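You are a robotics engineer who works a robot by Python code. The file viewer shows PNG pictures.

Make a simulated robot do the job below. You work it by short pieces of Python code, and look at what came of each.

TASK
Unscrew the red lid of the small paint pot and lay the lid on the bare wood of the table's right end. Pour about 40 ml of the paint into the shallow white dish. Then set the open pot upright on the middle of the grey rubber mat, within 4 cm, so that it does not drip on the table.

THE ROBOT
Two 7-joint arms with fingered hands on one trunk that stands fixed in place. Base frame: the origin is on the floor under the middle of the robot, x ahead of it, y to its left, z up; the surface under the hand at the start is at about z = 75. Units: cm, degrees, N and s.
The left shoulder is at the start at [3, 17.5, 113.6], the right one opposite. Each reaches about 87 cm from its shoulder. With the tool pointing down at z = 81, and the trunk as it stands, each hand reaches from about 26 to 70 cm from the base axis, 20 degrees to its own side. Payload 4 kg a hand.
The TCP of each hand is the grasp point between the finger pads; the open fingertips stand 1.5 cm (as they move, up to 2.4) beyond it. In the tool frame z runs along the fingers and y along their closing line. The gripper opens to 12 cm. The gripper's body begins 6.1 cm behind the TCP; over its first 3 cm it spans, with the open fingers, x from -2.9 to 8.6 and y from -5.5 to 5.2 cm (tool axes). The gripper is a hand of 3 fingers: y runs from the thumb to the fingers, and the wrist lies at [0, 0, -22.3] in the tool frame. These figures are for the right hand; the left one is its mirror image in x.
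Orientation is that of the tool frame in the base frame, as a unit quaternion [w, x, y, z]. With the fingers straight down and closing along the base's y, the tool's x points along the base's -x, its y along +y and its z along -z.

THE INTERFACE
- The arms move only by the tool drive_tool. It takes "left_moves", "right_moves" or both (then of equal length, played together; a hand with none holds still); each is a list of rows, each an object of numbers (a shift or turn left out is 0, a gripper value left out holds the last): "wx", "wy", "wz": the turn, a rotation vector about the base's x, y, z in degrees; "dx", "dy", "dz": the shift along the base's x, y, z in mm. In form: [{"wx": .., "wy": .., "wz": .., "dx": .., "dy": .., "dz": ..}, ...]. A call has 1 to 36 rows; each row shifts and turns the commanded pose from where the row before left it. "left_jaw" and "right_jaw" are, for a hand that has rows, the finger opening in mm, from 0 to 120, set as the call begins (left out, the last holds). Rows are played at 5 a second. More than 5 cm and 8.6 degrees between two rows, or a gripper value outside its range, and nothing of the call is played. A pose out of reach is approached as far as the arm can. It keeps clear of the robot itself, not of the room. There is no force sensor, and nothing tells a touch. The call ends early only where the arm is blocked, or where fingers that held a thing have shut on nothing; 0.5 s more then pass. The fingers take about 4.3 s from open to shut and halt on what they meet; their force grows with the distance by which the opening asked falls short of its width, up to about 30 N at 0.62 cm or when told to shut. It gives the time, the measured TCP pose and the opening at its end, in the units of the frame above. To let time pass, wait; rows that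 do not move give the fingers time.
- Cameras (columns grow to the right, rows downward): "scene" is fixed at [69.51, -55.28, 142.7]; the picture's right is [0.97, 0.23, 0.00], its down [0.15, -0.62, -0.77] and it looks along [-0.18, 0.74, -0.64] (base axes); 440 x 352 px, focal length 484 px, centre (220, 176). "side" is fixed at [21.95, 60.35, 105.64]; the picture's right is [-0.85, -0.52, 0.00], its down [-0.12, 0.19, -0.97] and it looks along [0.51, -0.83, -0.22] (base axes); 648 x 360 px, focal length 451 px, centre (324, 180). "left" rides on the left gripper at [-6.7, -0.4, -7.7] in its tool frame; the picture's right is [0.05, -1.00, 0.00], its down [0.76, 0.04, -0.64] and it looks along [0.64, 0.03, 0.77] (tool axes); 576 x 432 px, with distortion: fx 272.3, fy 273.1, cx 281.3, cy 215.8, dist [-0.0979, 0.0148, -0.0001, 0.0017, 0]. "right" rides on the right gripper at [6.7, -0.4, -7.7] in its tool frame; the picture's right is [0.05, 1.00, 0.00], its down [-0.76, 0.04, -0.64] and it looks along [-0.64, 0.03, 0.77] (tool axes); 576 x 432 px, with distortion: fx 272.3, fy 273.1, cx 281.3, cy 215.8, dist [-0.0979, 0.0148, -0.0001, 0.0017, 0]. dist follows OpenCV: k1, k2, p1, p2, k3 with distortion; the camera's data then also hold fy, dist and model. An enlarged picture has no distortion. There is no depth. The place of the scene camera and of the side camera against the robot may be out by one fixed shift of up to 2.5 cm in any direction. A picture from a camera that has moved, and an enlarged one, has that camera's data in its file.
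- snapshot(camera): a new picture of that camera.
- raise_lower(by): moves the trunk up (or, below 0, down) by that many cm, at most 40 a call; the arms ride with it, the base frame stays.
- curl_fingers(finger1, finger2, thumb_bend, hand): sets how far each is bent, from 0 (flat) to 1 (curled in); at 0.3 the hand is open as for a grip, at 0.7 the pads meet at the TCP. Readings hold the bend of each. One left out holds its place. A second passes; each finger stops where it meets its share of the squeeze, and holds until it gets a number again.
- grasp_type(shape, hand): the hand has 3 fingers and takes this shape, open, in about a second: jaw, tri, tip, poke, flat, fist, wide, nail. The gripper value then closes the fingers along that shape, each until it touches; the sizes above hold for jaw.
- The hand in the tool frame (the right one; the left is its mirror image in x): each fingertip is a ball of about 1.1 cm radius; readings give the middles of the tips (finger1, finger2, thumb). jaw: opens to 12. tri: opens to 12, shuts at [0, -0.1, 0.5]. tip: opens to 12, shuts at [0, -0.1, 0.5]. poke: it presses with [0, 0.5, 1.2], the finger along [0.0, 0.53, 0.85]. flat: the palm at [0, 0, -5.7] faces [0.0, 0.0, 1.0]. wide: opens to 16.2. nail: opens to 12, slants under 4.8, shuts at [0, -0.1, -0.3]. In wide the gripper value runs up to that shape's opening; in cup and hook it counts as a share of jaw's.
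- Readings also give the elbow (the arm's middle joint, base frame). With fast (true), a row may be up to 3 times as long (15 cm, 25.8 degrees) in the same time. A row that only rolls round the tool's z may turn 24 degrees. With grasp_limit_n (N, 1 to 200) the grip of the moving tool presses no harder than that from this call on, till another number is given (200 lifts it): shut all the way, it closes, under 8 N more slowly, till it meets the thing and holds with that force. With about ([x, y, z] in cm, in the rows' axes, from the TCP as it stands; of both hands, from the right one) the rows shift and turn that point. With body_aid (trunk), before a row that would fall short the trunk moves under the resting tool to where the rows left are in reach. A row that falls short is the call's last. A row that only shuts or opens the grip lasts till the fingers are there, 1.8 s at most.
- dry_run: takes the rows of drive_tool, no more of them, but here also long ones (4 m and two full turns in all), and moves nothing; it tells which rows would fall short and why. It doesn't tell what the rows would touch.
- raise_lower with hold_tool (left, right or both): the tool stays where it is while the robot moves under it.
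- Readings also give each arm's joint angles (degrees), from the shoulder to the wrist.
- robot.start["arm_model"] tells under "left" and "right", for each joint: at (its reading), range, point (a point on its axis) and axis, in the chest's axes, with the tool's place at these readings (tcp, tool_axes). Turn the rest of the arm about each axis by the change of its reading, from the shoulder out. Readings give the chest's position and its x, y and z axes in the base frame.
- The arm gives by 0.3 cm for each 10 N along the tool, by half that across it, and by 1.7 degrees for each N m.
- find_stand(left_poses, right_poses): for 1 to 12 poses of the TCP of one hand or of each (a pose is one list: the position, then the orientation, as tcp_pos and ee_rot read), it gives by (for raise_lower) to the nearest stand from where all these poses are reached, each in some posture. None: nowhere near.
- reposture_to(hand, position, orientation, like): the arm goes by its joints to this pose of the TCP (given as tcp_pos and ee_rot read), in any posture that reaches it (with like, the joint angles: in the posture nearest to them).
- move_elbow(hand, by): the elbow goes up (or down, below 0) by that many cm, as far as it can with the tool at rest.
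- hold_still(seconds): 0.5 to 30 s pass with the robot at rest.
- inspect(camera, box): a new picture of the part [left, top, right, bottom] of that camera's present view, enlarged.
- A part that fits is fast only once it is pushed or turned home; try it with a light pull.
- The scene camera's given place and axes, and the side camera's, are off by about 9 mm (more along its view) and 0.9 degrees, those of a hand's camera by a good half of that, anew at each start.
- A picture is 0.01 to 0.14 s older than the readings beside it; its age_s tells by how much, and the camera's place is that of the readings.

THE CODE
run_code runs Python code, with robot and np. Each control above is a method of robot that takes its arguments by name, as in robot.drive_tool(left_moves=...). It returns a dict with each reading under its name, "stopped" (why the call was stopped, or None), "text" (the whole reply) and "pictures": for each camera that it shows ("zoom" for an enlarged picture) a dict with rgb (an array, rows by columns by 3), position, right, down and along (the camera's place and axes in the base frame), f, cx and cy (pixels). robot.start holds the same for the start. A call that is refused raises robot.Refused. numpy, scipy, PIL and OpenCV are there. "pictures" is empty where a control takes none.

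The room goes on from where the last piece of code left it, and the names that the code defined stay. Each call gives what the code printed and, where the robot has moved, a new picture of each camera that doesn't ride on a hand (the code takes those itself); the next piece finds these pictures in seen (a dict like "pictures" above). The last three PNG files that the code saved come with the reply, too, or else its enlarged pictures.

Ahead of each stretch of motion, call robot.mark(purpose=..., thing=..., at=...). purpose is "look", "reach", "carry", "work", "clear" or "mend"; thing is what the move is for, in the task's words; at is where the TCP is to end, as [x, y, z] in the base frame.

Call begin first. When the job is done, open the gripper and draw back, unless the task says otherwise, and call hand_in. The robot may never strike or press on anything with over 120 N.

Request:
begin()

```text
The code runs in /workdir/runs/start0.
time_s: 0.0
left_tcp_pos: [56.97, 19.91, 104.21]
left_ee_rot: [0.0, 0.0, 1.0, 0.0]
left_gripper_width: 11.98
left_shape: jaw
left_bend: [0.3, 0.3, 0.3]
left_fingertips: [[-1.55, 7.08, 0.55], [1.5, 7.14, 0.54], [0.03, -7.22, 0.33]]
left_joint angles: [-6.7, 41.3, -7.4, 74.0, -16.6, 66.2, 98.1]
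left_elbow: [27.41, 22.97, 135.63]
right_tcp_pos: [52.82, -26.34, 109.88]
right_ee_rot: [0.0, 0.0, 1.0, 0.0]
right_gripper_width: 11.99
right_shape: jaw
right_bend: [0.3, 0.3, 0.3]
right_fingertips: [[1.49, 7.01, 0.45], [-1.52, 6.98, 0.53], [0.03, -7.19, 0.31]]
right_joint angles: [0.0, 29.6, -3.3, 79.6, -19.5, 70.9, -86.4]
right_elbow: [22.62, -26.96, 138.51]
trunk travel left (down, up): [-19.7, 34.3]
chest position: [0.12, 0.16, 113.56]
chest axes: [[1.0, 0.0, -0.0005], [0.0, 1.0, 0.0], [0.0005, 0.0, 1.0]]
at 0 s; pictures: scene, side
```

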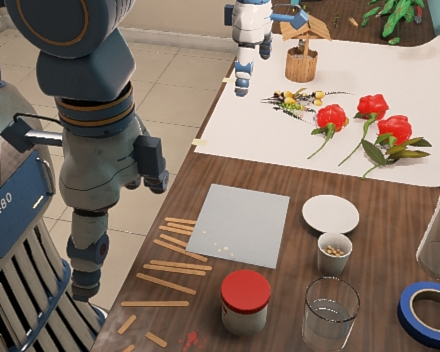

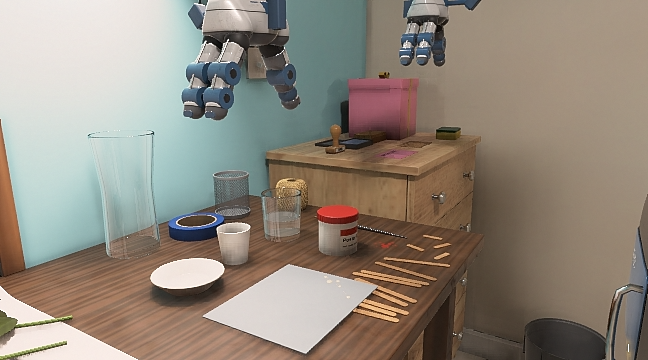

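```python
import json, cv2
from PIL import Image
print(robot.start.keys())
print(json.dumps(robot.start['arm_model'],default=lambda o:np.array(o).tolist()))
for k,p in robot.start['pictures'].items():
    print(k,{a:b for a,b in p.items() if a!='rgb'})
def save(p,name,s=1):
    im=Image.fromarray(np.array(p['rgb']).astype(np.uint8))
    if s!=1: im=im.resize((int(im.width*s),int(im.height*s)),Image.LANCZOS)
    im.save(name)
L0=robot.snapshot(camera='left')['pictures']['left']
R0=robot.snapshot(camera='right')['pictures']['right']
print({a:b for a,b in L0.items() if a!='rgb'});print({a:b for a,b in R0.items() if a!='rgb'})
save(L0,'L0.png',2);save(R0,'R0.png',2);save(robot.start['pictures']['scene'],'S0.png',2.5)
```

```text
dict_keys(['stopped', 'text', 'time_s', 'left_tcp_pos', 'left_ee_rot', 'left_gripper_width', 'left_shape', 'left_bend', 'left_fingertips', 'left_joint angles', 'left_elbow', 'right_tcp_pos', 'right_ee_rot', 'right_gripper_width', 'right_shape', 'right_bend', 'right_fingertips', 'right_joint angles', 'right_elbow', 'trunk travel left (down, up)', 'chest position', 'chest axes', 'pictures', 'arm_model'])
{"left": {"at": [-6.68, 41.28, -7.36, 74.03, -16.65, 66.24, 98.05], "range": [[-129.0, 129.0], [-84.0, 118.0], [-147.0, 147.0], [2.0, 147.0], [-164.0, 164.0], [-115.0, 115.0], [-172.0, 172.0]], "point": [[2.96, 12.01, -15.01], [2.95, 17.5, 0.02], [9.49, 19.35, 7.33], [27.47, 23.0, 22.14], [37.9, 22.57, 21.34], [56.83, 19.9, 12.93], [56.84, 19.9, 5.93]], "axis": [[-0.0004, 0.3429, 0.9394], [0.1165, 0.933, -0.3405], [-0.655, -0.1856, -0.7325], [0.0199, 0.9648, -0.2622], [-0.9065, 0.1281, 0.4024], [0.14, 0.9902, 0.0], [-0.0005, 0.0, 1.0]], "slides": [false, false, false, false, false, false, false], "tcp": [56.84, 19.89, -9.33], "tool_axes": [[-1.0, -0.0001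, -0.0005], [-0.0001, 1.0, 0.0], [0.0005, 0.0, -1.0]]}, "right": {"at": [-0.04, 29.57, -3.34, 79.6, -19.49, 70.9, -86.41], "range": [[-129.0, 129.0], [-84.0, 118.0], [-147.0, 147.0], [2.0, 147.0], [-164.0, 164.0], [-115.0, 115.0], [-172.0, 172.0]], "point": [[2.96, -12.01, -15.01], [2.95, -17.5, 0.02], [7.87, -20.47, 8.18], [22.49, -27.0, 25.49], [32.94, -27.55, 25.48], [52.65, -26.31, 18.66], [52.65, -26.31, 11.66]], "axis": [[0.0004, 0.3429, -0.9394], [-0.0009, 0.9394, 0.3429], [0.4932, -0.2979, 0.8174], [0.0498, 0.9477, 0.3153], [0.9433, 0.0591, -0.3267], [-0.0626, 0.998, -0.0001], [0.0005, 0.0, -1.0]], "slides": [false, false, false, false, false, false, false], "tcp": [52.66, -26.32, -3.6], "tool_axes": [[-1.0, 0.0001, -0.0005], [0.0001, 1.0, -0.0001], [0.0005, 0.0, -1.0]]}}
scene {'position': array([ 69.51, -55.28, 142.7 ]), 'right': array([0.9721, 0.2346, 0.    ]), 'down': array([ 0.1508, -0.625 , -0.7659]), 'along': array([-0.1797,  0.7446, -0.6429]), 'f': 483.6, 'cx': 220.0, 'cy': 176.0, 'age_s': 0.035}
right {'position': array([ 46.13, -26.67, 117.5 ]), 'right': array([-5.470e-02,  9.985e-01, -6.000e-04]), 'down': array([0.7644, 0.0424, 0.6432]), 'along': array([ 0.6423,  0.0347, -0.7656]), 'f': 272.3, 'cx': 281.3, 'cy': 215.8, 'fy': 273.1, 'dist': array([-0.0979,  0.0148, -0.0001,  0.0017,  0.    ]), 'model': 'radial', 'age_s': 0.021}
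left {'position': array([ 63.57,  19.55, 111.75]), 'right': array([-5.380e-02, -9.985e-01,  4.000e-04]), 'down': array([-0.7642,  0.0415,  0.6437]), 'along': array([-0.6427,  0.0344, -0.7653]), 'f': 272.3, 'cx': 281.3, 'cy': 215.8, 'fy': 273.1, 'dist': array([-0.0979,  0.0148, -0.0001,  0.0017,  0.    ]), 'model': 'radial', 'age_s': 0.03}
side {'position': array([ 21.95,  60.35, 105.64]), 'right': array([-0.8533, -0.5214,  0.    ]), 'down': array([-0.1162,  0.1902, -0.9749]), 'along': array([ 0.5083, -0.8319, -0.2229]), 'f': 451.3, 'cx': 324.0, 'cy': 180.0, 'age_s': 0.049}
{'position': array([ 63.57,  19.55, 111.75]), 'right': array([-5.380e-02, -9.985e-01,  4.000e-04]), 'down': array([-0.7642,  0.0415,  0.6437]), 'along': array([-0.6427,  0.0344, -0.7653]), 'f': 272.3, 'cx': 281.3, 'cy': 215.8, 'fy': 273.1, 'dist': array([-0.0979,  0.0148, -0.0001,  0.0017,  0.    ]), 'model': 'radial', 'age_s': 0.03}
{'position': array([ 46.13, -26.67, 117.5 ]), 'right': array([-5.470e-02,  9.985e-01, -6.000e-04]), 'down': array([0.7644, 0.0424, 0.6432]), 'along': array([ 0.6423,  0.0347, -0.7656]), 'f': 272.3, 'cx': 281.3, 'cy': 215.8, 'fy': 273.1, 'dist': array([-0.0979,  0.0148, -0.0001,  0.0017,  0.    ]), 'model': 'radial', 'age_s': 0.021}
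at 0 s; pictures: L0.png, R0.png, S0.png
```

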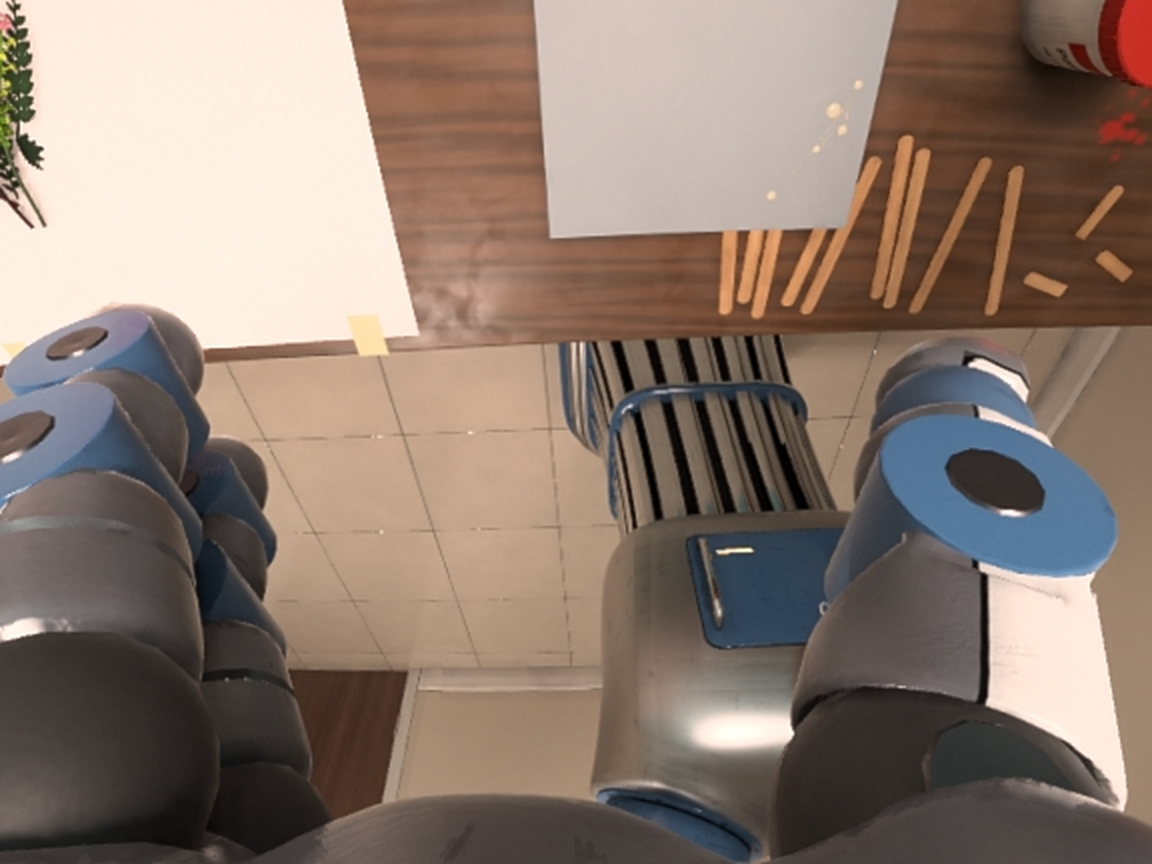

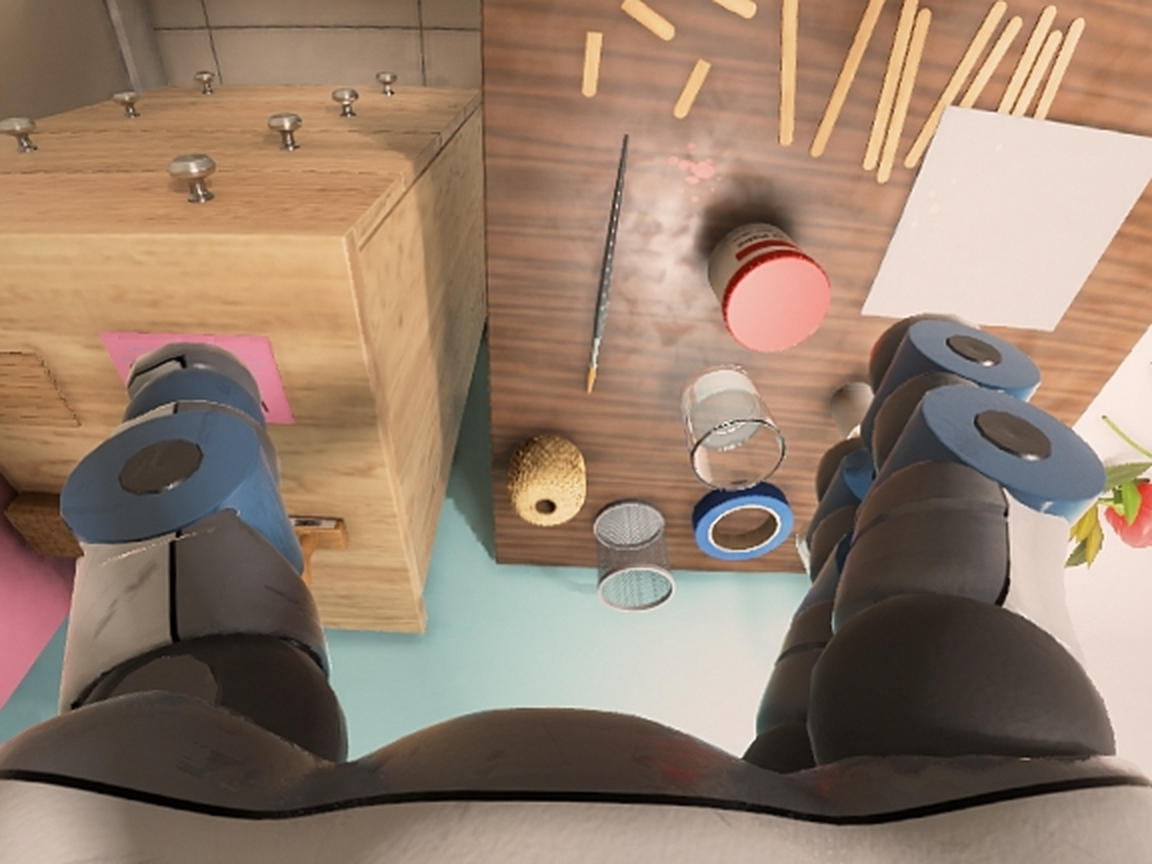

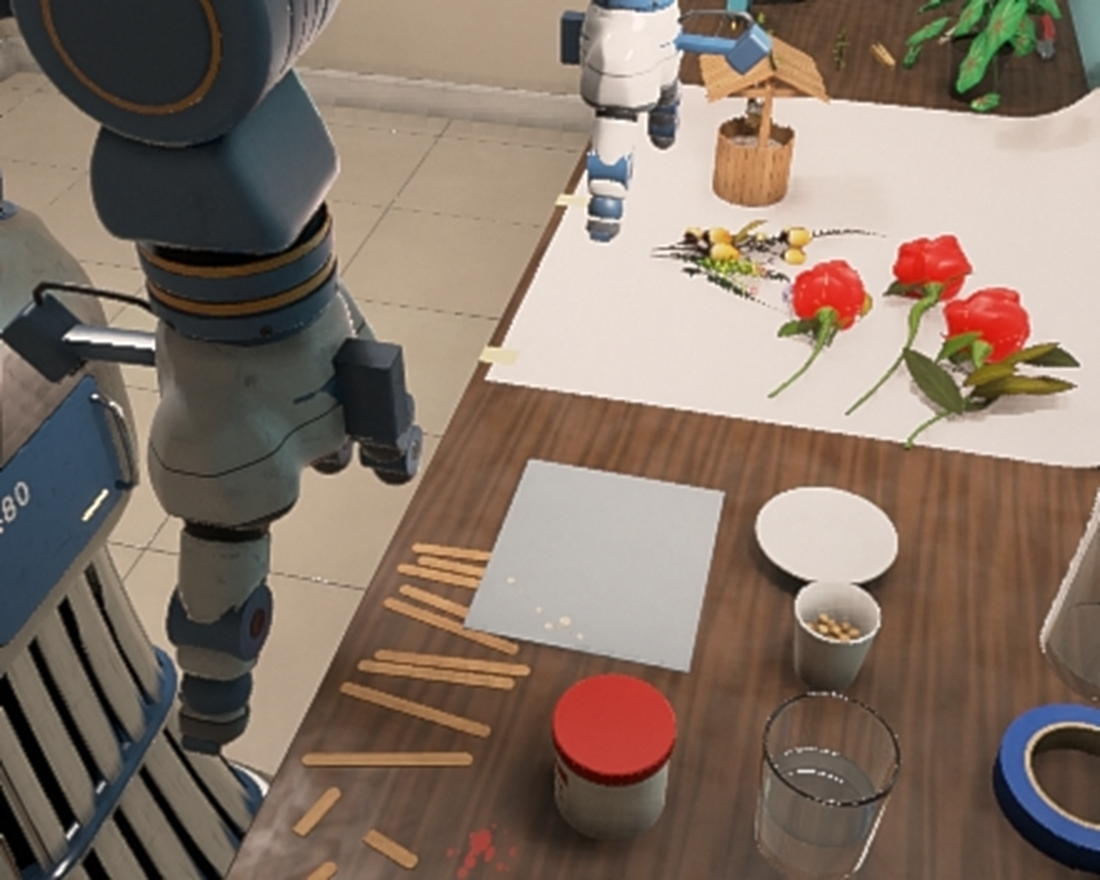

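```python
def zoom(cam,box,name=None):
    r=robot.inspect(camera=cam,box=box)
    p=r['pictures']['zoom']
    if name: save(p,name)
    print(cam,box,np.array(p['rgb']).shape,{a:b for a,b in p.items() if a!='rgb'})
    return p
z1=zoom('side',[290,185,390,275],'z1.png')
z2=zoom('scene',[200,255,300,345],'z2.png')
z3=zoom('right',[335,95,435,190],'z3.png')
```

```text
side [290, 185, 390, 275] (360, 648, 3) {'position': array([ 21.95,  60.35, 105.64]), 'right': array([-0.8533, -0.5214,  0.    ]), 'down': array([-0.1162,  0.1902, -0.9749]), 'along': array([ 0.5083, -0.8319, -0.2229]), 'f': 1805.3, 'cx': 260.0, 'cy': -20.0, 'age_s': 0.049}
scene [200, 255, 300, 345] (352, 440, 3) {'position': array([ 69.51, -55.28, 142.7 ]), 'right': array([0.9721, 0.2346, 0.    ]), 'down': array([ 0.1508, -0.625 , -0.7659]), 'along': array([-0.1797,  0.7446, -0.6429]), 'f': 1891.2, 'cx': 102.7, 'cy': -309.0, 'age_s': 0.035}
right [335, 95, 435, 190] (435, 576, 3) {'position': array([ 46.13, -26.67, 117.5 ]), 'right': array([-5.470e-02,  9.985e-01, -6.000e-04]), 'down': array([0.7644, 0.0424, 0.6432]), 'along': array([ 0.6423,  0.0347, -0.7656]), 'f': 1176.0, 'cx': -176.7, 'cy': 546.7, 'age_s': 0.021}
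at 0 s; pictures: z1.png, z2.png, z3.png
```

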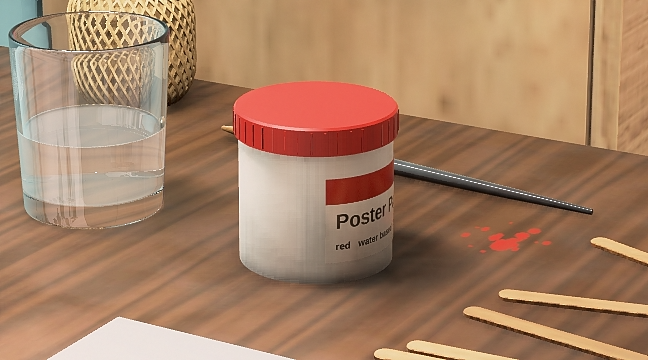

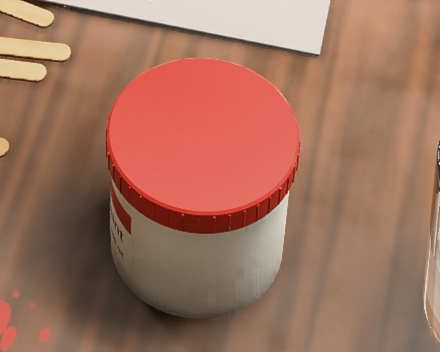

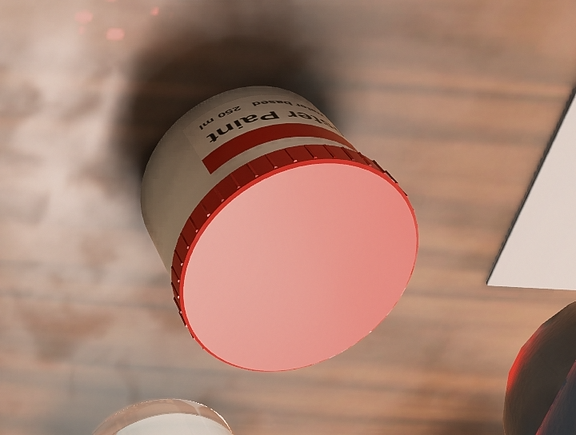

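```python
SC=robot.start['pictures']['scene'];SD=robot.start['pictures']['side']
def ray(p,u,v):
    fx=p['f'];fy=p.get('fy',fx)
    if 'dist' in p and p.get('dist') is not None:
        K=np.array([[fx,0,p['cx']],[0,fy,p['cy']],[0,0,1.]])
        xy=cv2.undistortPointsIter(np.array([[[u,v]]],float),K,np.array(p['dist'],float),None,None,(3,50,1e-9))[0,0]
    else: xy=[(u-p['cx'])/fx,(v-p['cy'])/fy]
    d=np.array(p['along'])+xy[0]*np.array(p['right'])+xy[1]*np.array(p['down'])
    return np.array(p['position'],float),d/np.linalg.norm(d)
def onz(p,u,v,z):
    o,d=ray(p,u,v);return o+d*(z-o[2])/d[2]
def proj(p,X):
    X=np.atleast_2d(X)-np.array(p['position'])
    z=X@p['along'];x=X@p['right']/z;y=X@p['down']/z
    fx=p['f'];fy=p.get('fy',fx)
    if 'dist' in p and p.get('dist') is not None:
        k1,k2,p1,p2,k3=p['dist'];r2=x*x+y*y;k=1+k1*r2+k2*r2**2+k3*r2**3
        x,y=x*k+2*p1*x*y+p2*(r2+2*x*x),y*k+p1*(r2+2*y*y)+2*p2*x*y
    return np.stack([fx*x+p['cx'],fy*y+p['cy']],1)
def tri(*obs):
    A=np.zeros((3,3));b=np.zeros(3);rs=[ray(*o) for o in obs]
    for o,d in rs:
        M=np.eye(3)-np.outer(d,d);A+=M;b+=M@o
    X=np.linalg.solve(A,b)
    return X.round(2),[round(float(np.linalg.norm(np.cross(X-o,d))),2) for o,d in rs]
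np.set_printoptions(precision=2,suppress=True)
print('lid',tri((z1,316,106),(z2,204,134),(z3,299,265)))
print(tri((z1,316,106),(z3,299,265)),tri((z1,316,106),(z2,204,134)),tri((z2,204,134),(z3,299,265)))
print('mat near right',tri((SC,186.5,250),(SD,377,285),(R0,474,53),(L0,421.5,114)))
print('mat near left',tri((SC,212,184),(SD,306,353),(L0,275.5,119)))
print('mat far right',tri((SC,275,267.5),(SD,289,264.5),(R0,431.5,156.5)))
print('mat far left',tri((SC,289.5,197),(SD,204,316),(R0,527,165)))
z4=zoom('side',[140,210,280,310],'z4.png')
z5=zoom('scene',[275,180,385,290],'z5.png')
z6=zoom('side',[190,220,460,360],'z6.png')
```

```text
lid (array([ 62.59, -10.03,  81.43]), [0.74, 0.21, 0.61])
(array([ 62.61, -10.17,  81.34]), [0.66, 0.66]) (array([62.25, -9.85, 81.2 ]), [0.42, 0.42]) (array([ 62.76, -10.4 ,  82.39]), [0.08, 0.08])
mat near right (array([49.47,  1.03, 74.57]), [0.3, 0.94, 0.54, 0.5])
mat near left (array([49.13, 21.08, 73.75]), [0.33, 0.58, 0.41])
mat far right (array([66.05,  1.17, 74.31]), [0.19, 0.88, 0.85])
mat far left (array([66.17, 21.  , 74.08]), [0.07, 0.91, 0.97])
side [140, 210, 280, 310] (360, 648, 3) {'position': array([ 21.95,  60.35, 105.64]), 'right': array([-0.85, -0.52,  0.  ]), 'down': array([-0.12,  0.19, -0.97]), 'along': array([ 0.51, -0.83, -0.22]), 'f': 1624.8, 'cx': 734.4, 'cy': -108.0, 'age_s': 0.049}
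scene [275, 180, 385, 290] (352, 440, 3) {'position': array([ 69.51, -55.28, 142.7 ]), 'right': array([0.97, 0.23, 0.  ]), 'down': array([ 0.15, -0.62, -0.77]), 'along': array([-0.18,  0.74, -0.64]), 'f': 1547.4, 'cx': -132.0, 'cy': -12.8, 'age_s': 0.035}
side [190, 220, 460, 360] (360, 648, 3) {'position': array([ 21.95,  60.35, 105.64]), 'right': array([-0.85, -0.52,  0.  ]), 'down': array([-0.12,  0.19, -0.97]), 'along': array([ 0.51, -0.83, -0.22]), 'f': 1083.2, 'cx': 321.6, 'cy': -72.0, 'age_s': 0.049}
at 0 s; pictures: z4.png, z5.png, z6.png
```

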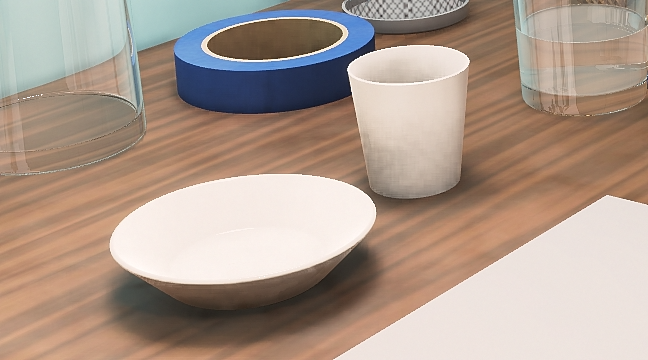

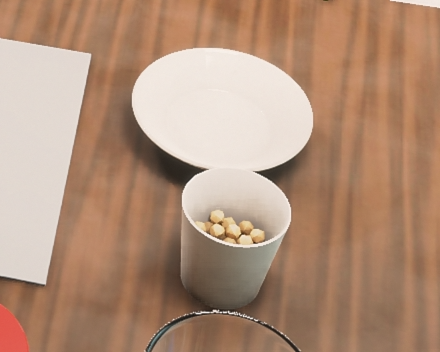

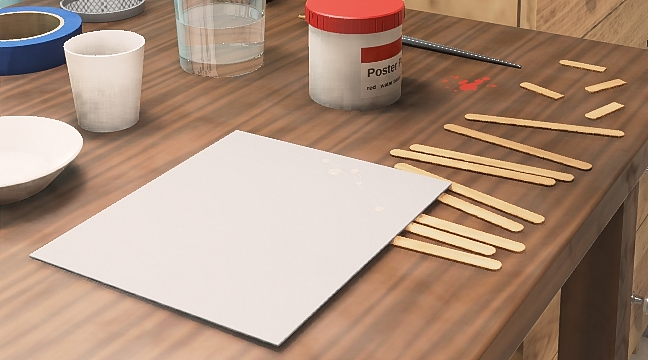

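```python
def zoom(cam,box,name=None,s=1):
    r=robot.inspect(camera=cam,box=box)
    p=r['pictures']['zoom']
    p['cam']=cam
    if name: save(p,name,s)
    return p
for p,c in [(z1,'side'),(z2,'scene'),(z3,'right'),(z4,'side'),(z5,'scene'),(z6,'side'),(SC,'scene'),(SD,'side'),(L0,'left'),(R0,'right')]: p['cam']=c
z7=zoom('scene',[100,180,300,352],'z7.png',2)
z8=zoom('right',[280,0,576,200],'z8.png',2)
z9=zoom('left',[260,0,576,200],'z9.png',2)
```

```text
at 0 s; pictures: z7.png, z8.png, z9.png
```

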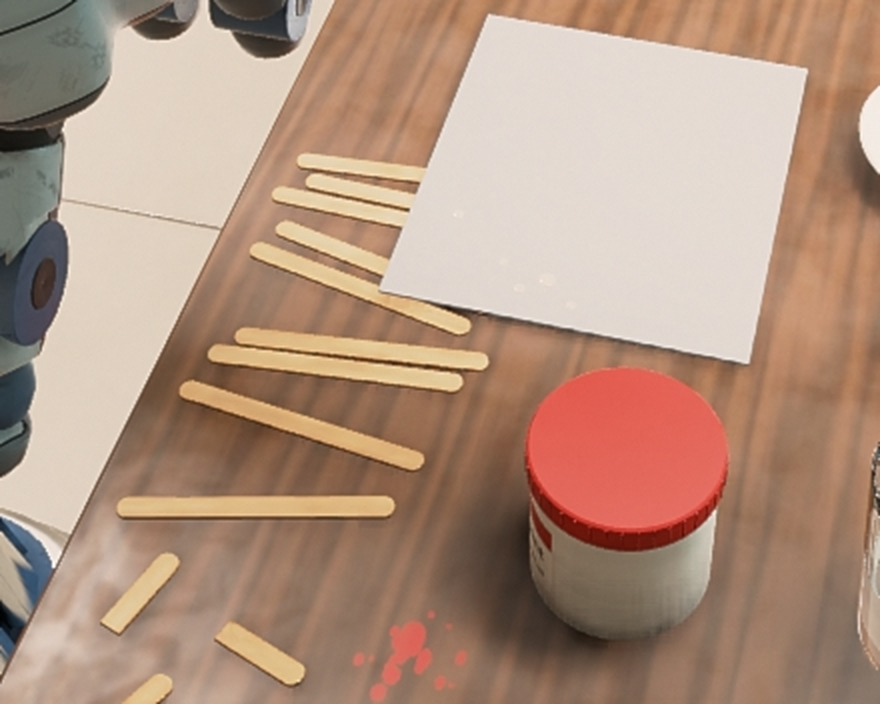

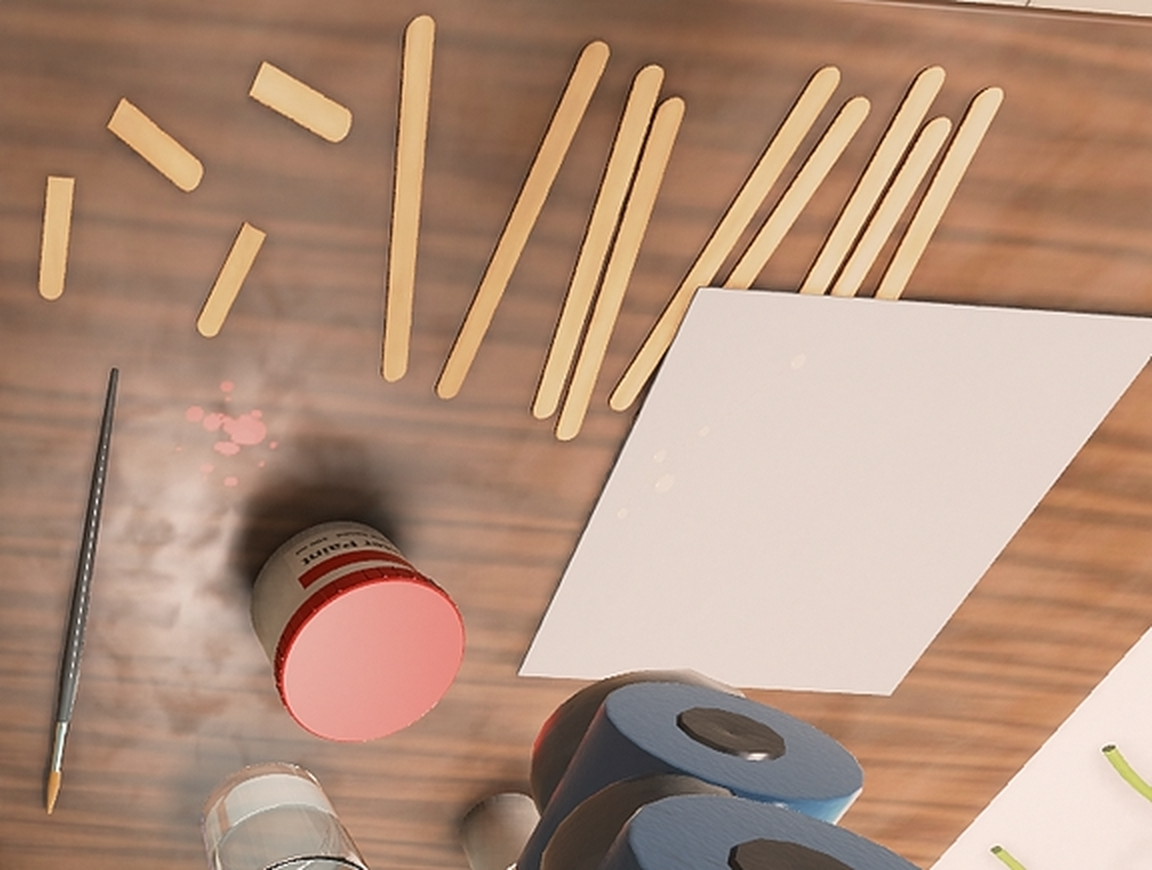

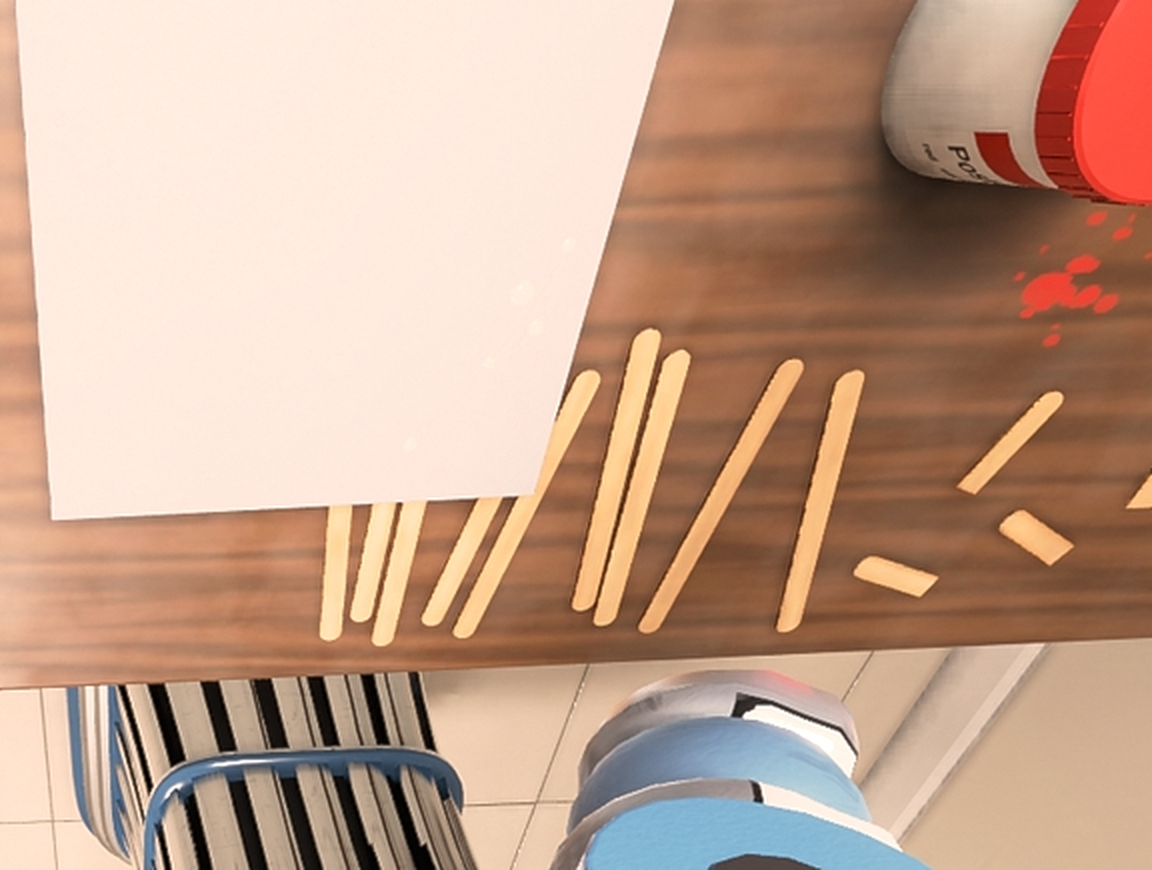

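```python
z10=zoom('side',[160,10,340,130],'z10.png',2)
z11=zoom('side',[380,0,480,75],'z11.png',2)
z12=zoom('scene',[200,20,300,105],'z12.png',2)
from scipy.spatial.transform import Rotation as Rot
def Rq(q): return Rot.from_quat([q[1],q[2],q[3],q[0]]).as_matrix()
def qR(R):
    q=Rot.from_matrix(R).as_quat();return [q[3],q[0],q[1],q[2]]
st=robot.start
for h in ['left','right']:
    T=np.array(st[h+'_tcp_pos'])+np.array(st[h+'_fingertips'])@Rq(st[h+'_ee_rot']).T
    print(h,T)
    for z in (z10,z11,z12): print(proj(z,T)*2)
    print(proj(SC,T)*2.5)
```

```text
left [[ 58.52  26.99 103.66]
 [ 55.47  27.05 103.67]
 [ 56.94  12.69 103.88]]
[[292.53 518.47]
 [418.29 522.02]
 [857.52 485.44]]
[[-1648.75   925.55]
 [-1447.53   931.24]
 [ -744.77   872.7 ]]
[[582.3  241.22]
 [446.82 225.4 ]
 [383.37 538.38]]
[[667.94 122.8 ]
 [627.04 118.02]
 [607.89 212.5 ]]
right [[ 51.33 -19.33 109.43]
 [ 54.34 -19.36 109.35]
 [ 52.79 -33.53 109.57]]
[[1647.08  269.88]
 [1552.07  275.11]
 [1751.76  283.35]]
[[518.54 527.81]
 [366.52 536.17]
 [686.02 549.36]]
[[-527.94 1313.12]
 [-305.55 1355.33]
 [-911.14 2207.65]]
[[332.79 446.38]
 [399.92 459.12]
 [217.11 716.41]]
at 0 s; pictures: z10.png, z11.png, z12.png
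```

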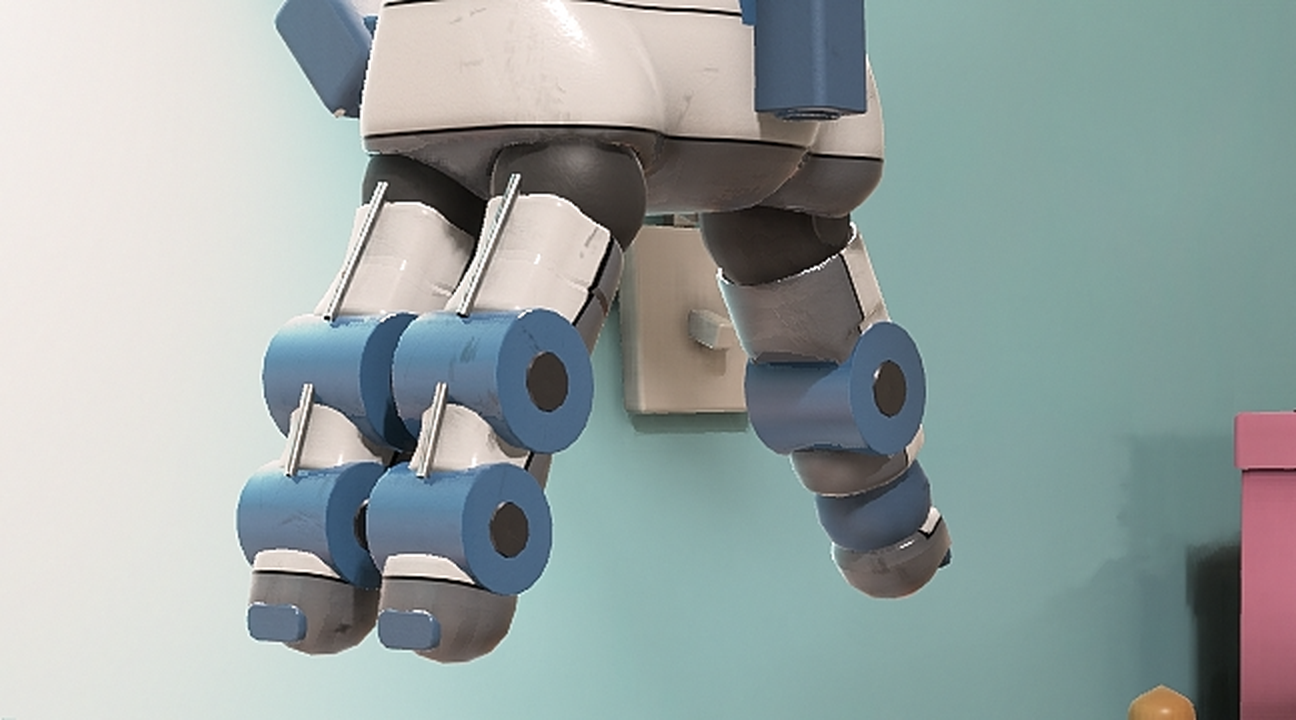

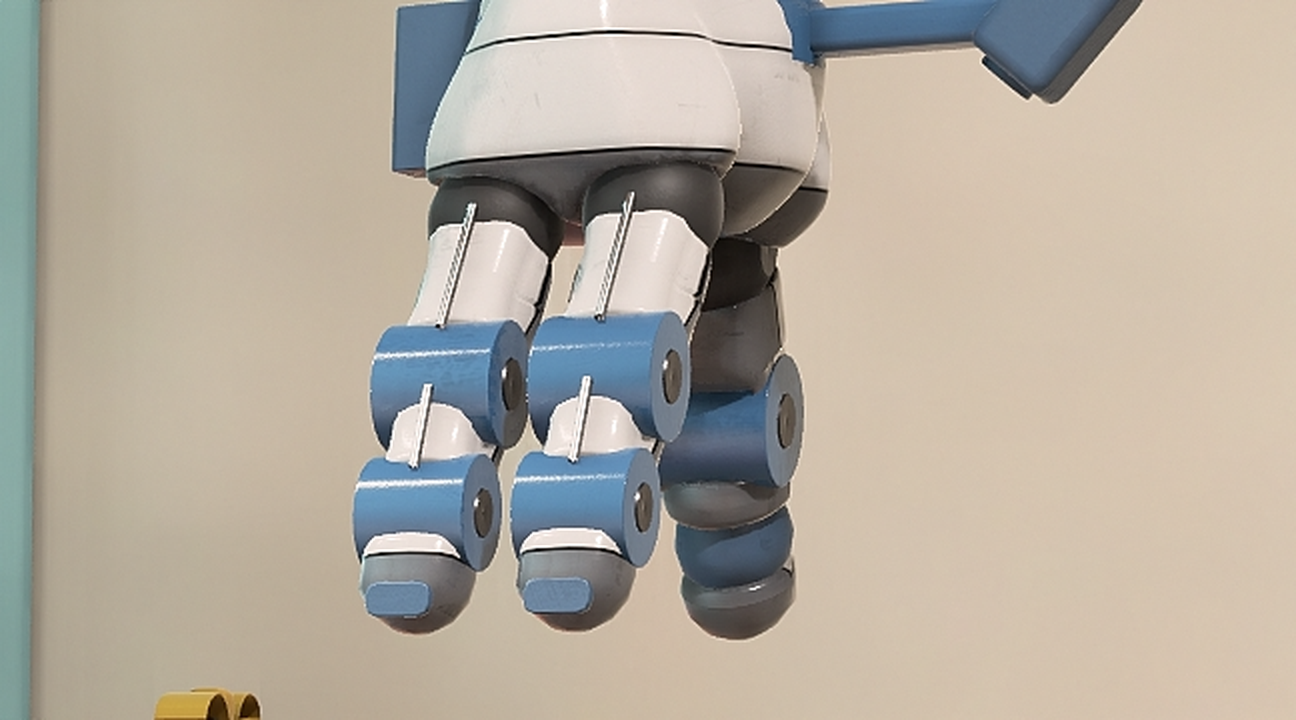

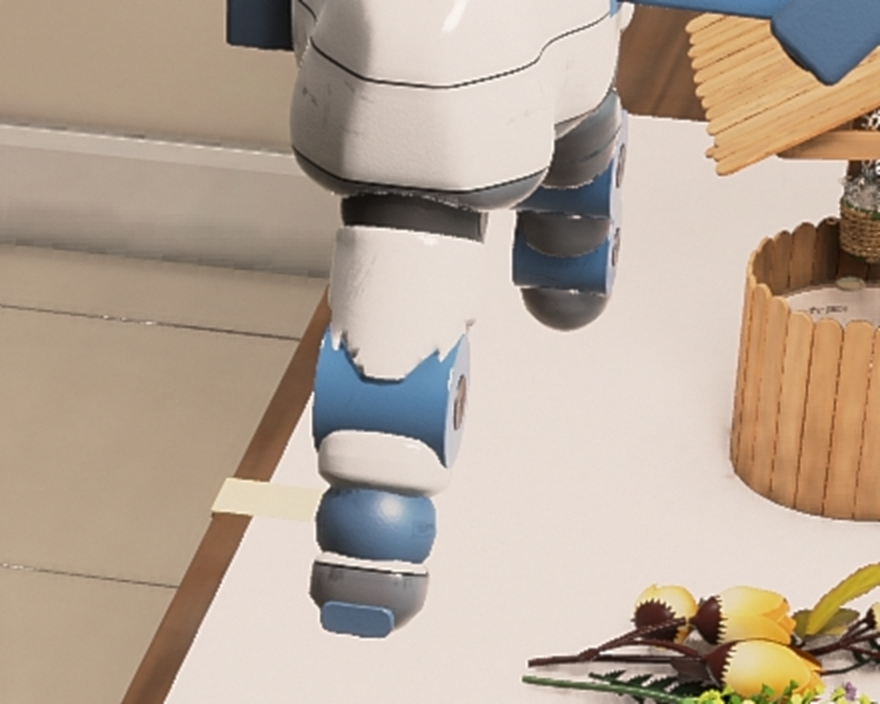

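```python
from scipy.optimize import least_squares
H=lambda p,u,v:(p,u/2,v/2)
PTS={
'NR':[H(z7,380,290),H(z8,698,287),H(z9,534,494),(z6,451,182)],
'NL':[H(z7,489,15),H(z9,52,520),(z6,278,345)],
'FR':[H(z7,749,362),H(z8,518,676),(z6,237,130)],
'FL':[H(z7,807,69),H(z8,890,695),(z6,29,255)],
'sAn':[H(z7,117,508),H(z8,421,15),H(z9,787,632),(z6,625,134)],
'sAf':[H(z7,395,506),H(z8,394,381),H(z9,853,370),(z6,464,117)],
'sBn':[H(z7,180,388),H(z8,601,41),H(z9,647,632),(z6,592,167)],
'sBf':[H(z7,424,462),H(z8,444,399),H(z9,795,359),(z6,444,126)],
'sCn':[H(z7,208,353),H(z8,653,65),H(z9,602,626),(z6,574,178)],
'sCf':[H(z7,463,382),H(z8,541,418),H(z9,681,350),(z6,409,146)],
'sDn':[H(z7,235,336),H(z8,676,97),H(z9,580,611),(z6,556,182)],
'sDf':[H(z7,489,361),H(z8,565,440),H(z9,650,328),(z6,390,151)],
'sZn':[H(z7,297,160),H(z8,995,87),H(z9,329,641),(z6,502,266)],
'blot':[H(z7,409,638),H(z8,246,430),H(z9,1048,290),(z6,469,86)],
'lid':[(z1,316,105.5),(z2,204,133),(z3,301,270)],
}
KN=[([58.52,26.99,103.66],H(z10,316,592)),([55.47,27.05,103.67],H(z10,450,598)),([56.94,12.69,103.88],H(z10,890,542)),
([51.33,-19.33,109.43],H(z11,576,573)),([54.34,-19.36,109.35],H(z11,417,577)),([52.79,-33.53,109.57],H(z11,738,584)),
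([56.94,12.69,103.88],H(z12,369,580)),([58.52,26.99,103.66],H(z12,566,286))]
CAMS=['scene','side','left','right']
CAL={c:np.zeros(6) for c in CAMS}
def cor(p,cal=None):
    e=(cal or CAL)[p['cam']]
    B=np.stack([p['right'],p['down'],p['along']],1)
    B2=B@Rot.from_rotvec(np.radians(e[3:])).as_matrix()
    q=dict(p);q['position']=np.array(p['position'])+B@e[:3];q['right'],q['down'],q['along']=B2.T
    return q
def BA():
    names=list(PTS)
    x0=np.concatenate([np.zeros(24)]+[tri(*PTS[n])[0] for n in names])
    def res(x):
        cal={c:x[6*i:6*i+6] for i,c in enumerate(CAMS)};r=[]
        for c in CAMS:
            s=(1.3,0.6) if c in('scene','side') else (0.3,0.3)
            r+=list(cal[c][:3]/s[0])+list(cal[c][3:]/s[1])
        X=x[24:].reshape(-1,3)
        for n,P in zip(names,X):
            for p,u,v in PTS[n]:
                r+=list((proj(cor(p,cal),P)[0]-[u,v])/(0.8 if n!='lid' else 2))
        for P,(p,u,v) in KN: r+=list((proj(cor(p,cal),P)[0]-[u,v])/3)
        zs=np.array([P[2] for n,P in zip(names,X) if n[0]=='s']);r+=list((zs-zs.mean())/0.05)
        return np.array(r)
    s=least_squares(res,x0)
    print('rms',np.sqrt(np.mean(s.fun**2)))
    for i,c in enumerate(CAMS): CAL[c]=s.x[6*i:6*i+6];print(c,CAL[c])
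    for n,P in zip(names,s.x[24:].reshape(-1,3)): print(n,P)
BA()
```

```text
rms 0.4725958376299366
scene [ 0.21  0.1  -1.07  0.48  0.11 -0.3 ]
side [-0.64 -1.35  1.12 -0.03 -0.24  0.56]
left [ 0.2  -0.    0.74 -0.21 -0.14 -0.01]
right [ 0.12  0.25 -0.23  0.15  0.14 -0.06]
NR [49.73  1.11 75.43]
NL [49.7  21.03 75.32]
FR [66.6   1.09 75.32]
FL [66.61 21.03 75.24]
sAn [ 42.61 -12.52  75.15]
sAf [53.69 -9.72 75.15]
sBn [42.91 -6.08 75.16]
sBf [54.22 -7.35 75.16]
sCn [43.39 -3.94 75.15]
sCf [54.75 -2.91 75.19]
sDn [44.18 -2.71 75.16]
sDf [55.54 -1.5  75.19]
sZn [43.27  8.49 75.15]
blot [ 55.93 -15.45  75.14]
lid [63.07 -9.87 82.36]
at 0 s; pictures: none, as the robot has not moved
```

```python
def fitcircle(obs,x0,zfix=None):
    # obs: list of (pic,[(u,v)..]); horizontal circle
    def res(x):
        z=zfix if zfix is not None else x[2]
        t=np.linspace(0,2*np.pi,1441)
        C=np.stack([x[0]+x[3]*np.cos(t),x[1]+x[3]*np.sin(t),0*t+z],1);r=[]
        for p,uv in obs:
            P=proj(cor(p),C)
            for a in uv:
                i=np.argmin(np.linalg.norm(P[:-1]-a,axis=1));tt=P[i+1]-P[i];tt/=np.linalg.norm(tt)
                d=np.array(a)-P[i];r.append(tt[0]*d[1]-tt[1]*d[0])
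        return np.array(r)
    s=least_squares(res,x0,diff_step=1e-4)
    return s.x,round(float(np.sqrt(np.mean(s.fun**2))),2)
print('lid top',fitcircle([(z1,[(235,106),(316,81),(397,105),(316,129),(270,86),(360,85),(270,125),(360,126)]),(z2,[(109,130),(204,58),(299,135),(204,211),(150,72),(260,73)]),(z3,[(183,290),(325,164),(417,235),(265,371),(370,332),(230,203)])],[63,-10,82,3.7]))
print('lid bottom',fitcircle([(z1,[(233,128),(316,157),(399,128),(260,150),(370,151)]),(z2,[(204,234),(150,220),(255,222)])],[63,-10,81,3.7]))
print('pot base',fitcircle([(z1,[(240,258),(316,284),(392,256),(270,278),(360,279)]),(z2,[(200,319),(150,305),(250,304)])],[63,-10,75,3.5]))
print('dish rim',fitcircle([(z4,[(110,245),(275,174),(376,212),(215,284),(170,192),(320,263),(340,180),(140,274)]),(z5,[(132,97),(208,48),(313,118),(165,155),(285,160),(280,71)])],[74,16,77,5.5]))
print('cup rim',fitcircle([(z4,[(347,68),(410,45),(470,61),(405,85)]),(z5,[(181,200),(230,168),(292,214),(243,247)])],[74,3,81,2.7]))
z13=zoom('side',[245,175,325,250],'z13.png')
z14=zoom('scene',[280,260,440,352],'z14.png')
z15=zoom('side',[60,110,260,275],'z15.png')
```

```text
lid top (array([63.14, -9.93, 82.44,  3.72]), 0.81)
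lid bottom (array([63.07, -9.91, 81.2 ,  3.88]), 0.29)
pot base (array([63.13, -9.96, 75.05,  3.58]), 0.32)
dish rim (array([75.1 , 15.48, 77.5 ,  5.48]), 1.41)
cup rim (array([76.12,  3.99, 81.11,  2.93]), 0.62)
at 0 s; pictures: z13.png, z14.png, z15.png
```

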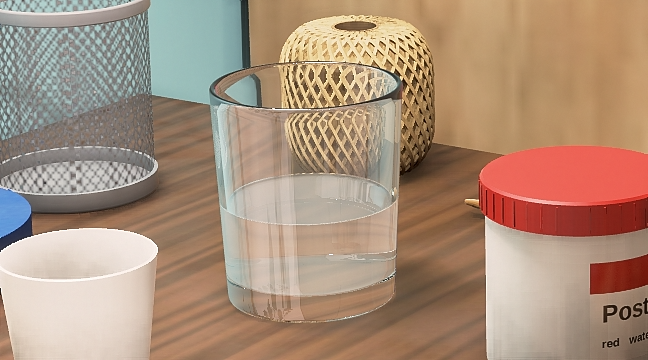

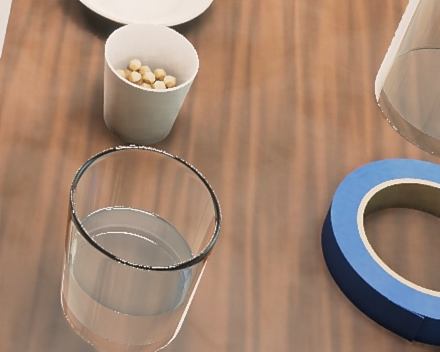

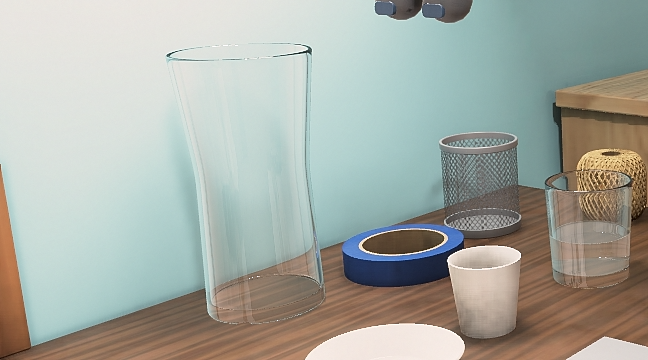

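```python
print('glass rim',fitcircle([(z13,[(209,90),(305,60),(403,82),(305,109)]),(z14,[(70,196),(130,145),(222,217),(160,270)])],[76,-9,84,3.7]))
print('vase base',fitcircle([(z15,[(207,308),(255,324),(325,295),(300,316)]),(z14,[(376,100),(400,138),(435,156)])],[92,10,75,5],75.05))
c=cor(R0)
for n,(u,v),z in [('table right edge',(482,0),75),('table right edge',(487,320),75),('table far corner',(497,563),75),('brush end',(626,136),75.3),('brush tip',(590,392),75.3),('piece1',(590,95),75.2),('piece1n',(594,33),75.2),('piece2',(680,116),75.2),('twine',(545,505),83),('blot',(700,170),75)]:
    print(n,onz(c,u/2,v/2,z))
print('cab corner',tri((cor(R0),345/2,238/2),(cor(SD),420,168)),tri((cor(R0),426/2,632/2),(cor(SD),268,152)))
print('paper',onz(cor(SC),194,152,75),onz(cor(SC),430,186,75))
print('flowers',onz(cor(SC),331,118,79),onz(cor(SC),290,100,77),'well',onz(cor(SC),301,75,75))
```

```text
glass rim (array([ 76.1 , -10.01,  84.35,   4.  ]), 0.35)
vase base (array([96.38,  9.96, 75.  ,  4.86]), 1.41)
table right edge [ 46.23 -31.76  75.  ]
table right edge [ 69.53 -31.86  75.  ]
table far corner [104.46 -31.71  75.  ]
brush end [ 53.95 -21.56  75.3 ]
brush tip [ 76.57 -22.15  75.3 ]
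piece1 [ 51.47 -24.36  75.2 ]
piece1n [ 47.73 -24.42  75.2 ]
piece2 [ 52.38 -17.9   75.2 ]
twine [ 84.28 -26.01  83.  ]
blot [ 55.97 -15.71  75.  ]
cab corner (array([ 58.16, -39.02,  85.95]), [0.22, 0.22]) (array([102.15, -38.64,  86.37]), [0.1, 0.1])
paper [42.64 31.57 75.  ] [95.76 32.17 75.  ]
flowers [72.92 47.99 79.  ] [61.83 57.5  77.  ] well [62.92 76.16 75.  ]
at 0 s; pictures: none, as the robot has not moved
```

```python
AM=robot.start['arm_model']
def fk(h,q,chest=np.array([0.12,0.16,113.56])):
    m=AM[h];R=np.eye(3);t=np.zeros(3);pts=[]
    for i in range(7):
        a=np.array(m['axis'][i]);a=a/np.linalg.norm(a);p=np.array(m['point'][i])
        pts.append(R@p+t+chest)
        Ri=Rot.from_rotvec(a*np.radians(q[i]-m['at'][i])).as_matrix()
        t=R@(p-Ri@p)+t;R=R@Ri
    return R@np.array(m['tcp'])+t+chest,R@np.array(m['tool_axes']).T,np.array(pts)
def ik(h,P,R,q0,w=0.01):
    rg=np.array(AM[h]['range']);q0=np.clip(q0,rg[:,0]+.1,rg[:,1]-.1)
    def f(q):
        p,r,_=fk(h,q)
        return np.concatenate([p-P,20*Rot.from_matrix(r@R.T).as_rotvec(),w*(q-q0)*np.array([1,1,1,1,1,1,.05])])
    s=least_squares(f,q0,bounds=(rg[:,0],rg[:,1]));return s.x,np.abs(s.fun[:6]).max()
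RX=lambda a:Rot.from_euler('x',a,degrees=True).as_matrix()
RY=lambda a:Rot.from_euler('y',a,degrees=True).as_matrix()
RZ=lambda a:Rot.from_euler('z',a,degrees=True).as_matrix()
RD=Rq([0,0,1,0])
def Rside(yaw,pitch): return RZ(yaw)@RY(-90+pitch)@RD
def rows_from(poses):
    out=[]
    for (p0,r0),(p1,r1) in zip(poses[:-1],poses[1:]):
        d=(np.array(p1)-p0)*10;w=np.degrees(Rot.from_matrix(r1@r0.T).as_rotvec())
        out.append(dict(dx=float(d[0]),dy=float(d[1]),dz=float(d[2]),wx=float(w[0]),wy=float(w[1]),wz=float(w[2])))
    return out
POT=np.array([63.12,-9.93,75.0])
PL0=np.array(st['left_tcp_pos']);PR0=np.array(st['right_tcp_pos'])
for yaw in (-20,-30,-40,-50):
    R=Rside(yaw,10);P=POT+[0,0,2.85]-0.7*R[:,2]
    q,e=ik('left',P,R,np.array([-20,70,-7,74,-16,-50,98.]))
    print(yaw,q,e,fk('left',q)[2][3])
    print(robot.dry_run(left_moves=rows_from([(PL0,RD),(P-8*R[:,2]+[0,0,3],R),(P,R)]))['text'])
q,e=ik('right',POT+[0,0,8.3],RD,np.array(AM['right']['at']));print(q,e,fk('right',q)[2][3])
R=Rside(-35,10);P=POT+[0,0,2.85]-0.7*R[:,2]
lp=[(PL0,RD),(P-8*R[:,2]+[0,0,3],R),(P,R)]+[(P,R)]*5
rp=[(PR0,RD),((PR0+POT+[0,0,20])/2,RZ(-110)@RD),(POT+[0,0,20],RZ(-220)@RD),(POT+[0,0,8.3],RZ(-220)@RD)]+[(POT+[0,0,8.3],RZ(-220+80*k)@RD) for k in (1,2,3,4)]
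r=robot.dry_run(left_moves=rows_from(lp),right_moves=rows_from(rp));print(r)
```

```text
-20 [-13.27  94.95  -2.36  79.23  -2.83 -68.06  73.14] 0.007885271262809551 [ 35.08   8.49 110.07]
every row is in reach
left fingertips at the last pose, as now bent (base frame): [[65.5, -3.3, 79.3], [65.0, -3.1, 76.4], [60.2, -16.6, 77.9]]
-30 [-12.11  93.55  -7.25  79.13 -15.85 -65.29  81.15] 0.007315106718634895 [ 35.43   9.64 110.53]
every row is in reach
left fingertips at the last pose, as now bent (base frame): [[66.6, -3.8, 79.3], [66.2, -3.6, 76.4], [59.1, -16.0, 77.9]]
-40 [-11.36  93.3  -12.51  76.29 -29.24 -63.86  90.75] 0.006365388387426014 [ 35.6   10.4  110.47]
every row is in reach
left fingertips at the last pose, as now bent (base frame): [[67.7, -4.5, 79.3], [67.3, -4.2, 76.4], [58.1, -15.2, 77.9]]
-50 [-11.33  94.59 -18.86  70.57 -41.59 -64.81 102.05] 0.013761386738993199 [ 35.56  10.58 109.72]
every row is in reach
left fingertips at the last pose, as now bent (base frame): [[68.5, -5.4, 79.3], [68.2, -5.0, 76.4], [57.3, -14.3, 77.9]]
[ -4.67  75.35  -1.6   50.4  -21.96  57.72 -73.37] 0.023235762054298448 [ 36.08 -16.59 119.12]
{'stopped': None, 'text': 'every row is in reach\nleft fingertips at the last pose, as now bent (base frame): [[67.2, -4.2, 79.3], [66.7, -3.9, 76.4], [58.6, -15.6, 77.9]]\nright fingertips at the last pose, as now bent (base frame): [[56.4, -12.6, 82.8], [55.9, -9.6, 82.8], [70.1, -8.7, 83.0]]', 'every row is in reach': '', 'left fingertips at the last pose, as now bent (base frame)': [[67.2, -4.2, 79.3], [66.7, -3.9, 76.4], [58.6, -15.6, 77.9]], 'right fingertips at the last pose, as now bent (base frame)': [[56.4, -12.6, 82.8], [55.9, -9.6, 82.8], [70.1, -8.7, 83.0]], 'pictures': {}}
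at 0 s; pictures: scene, side
```

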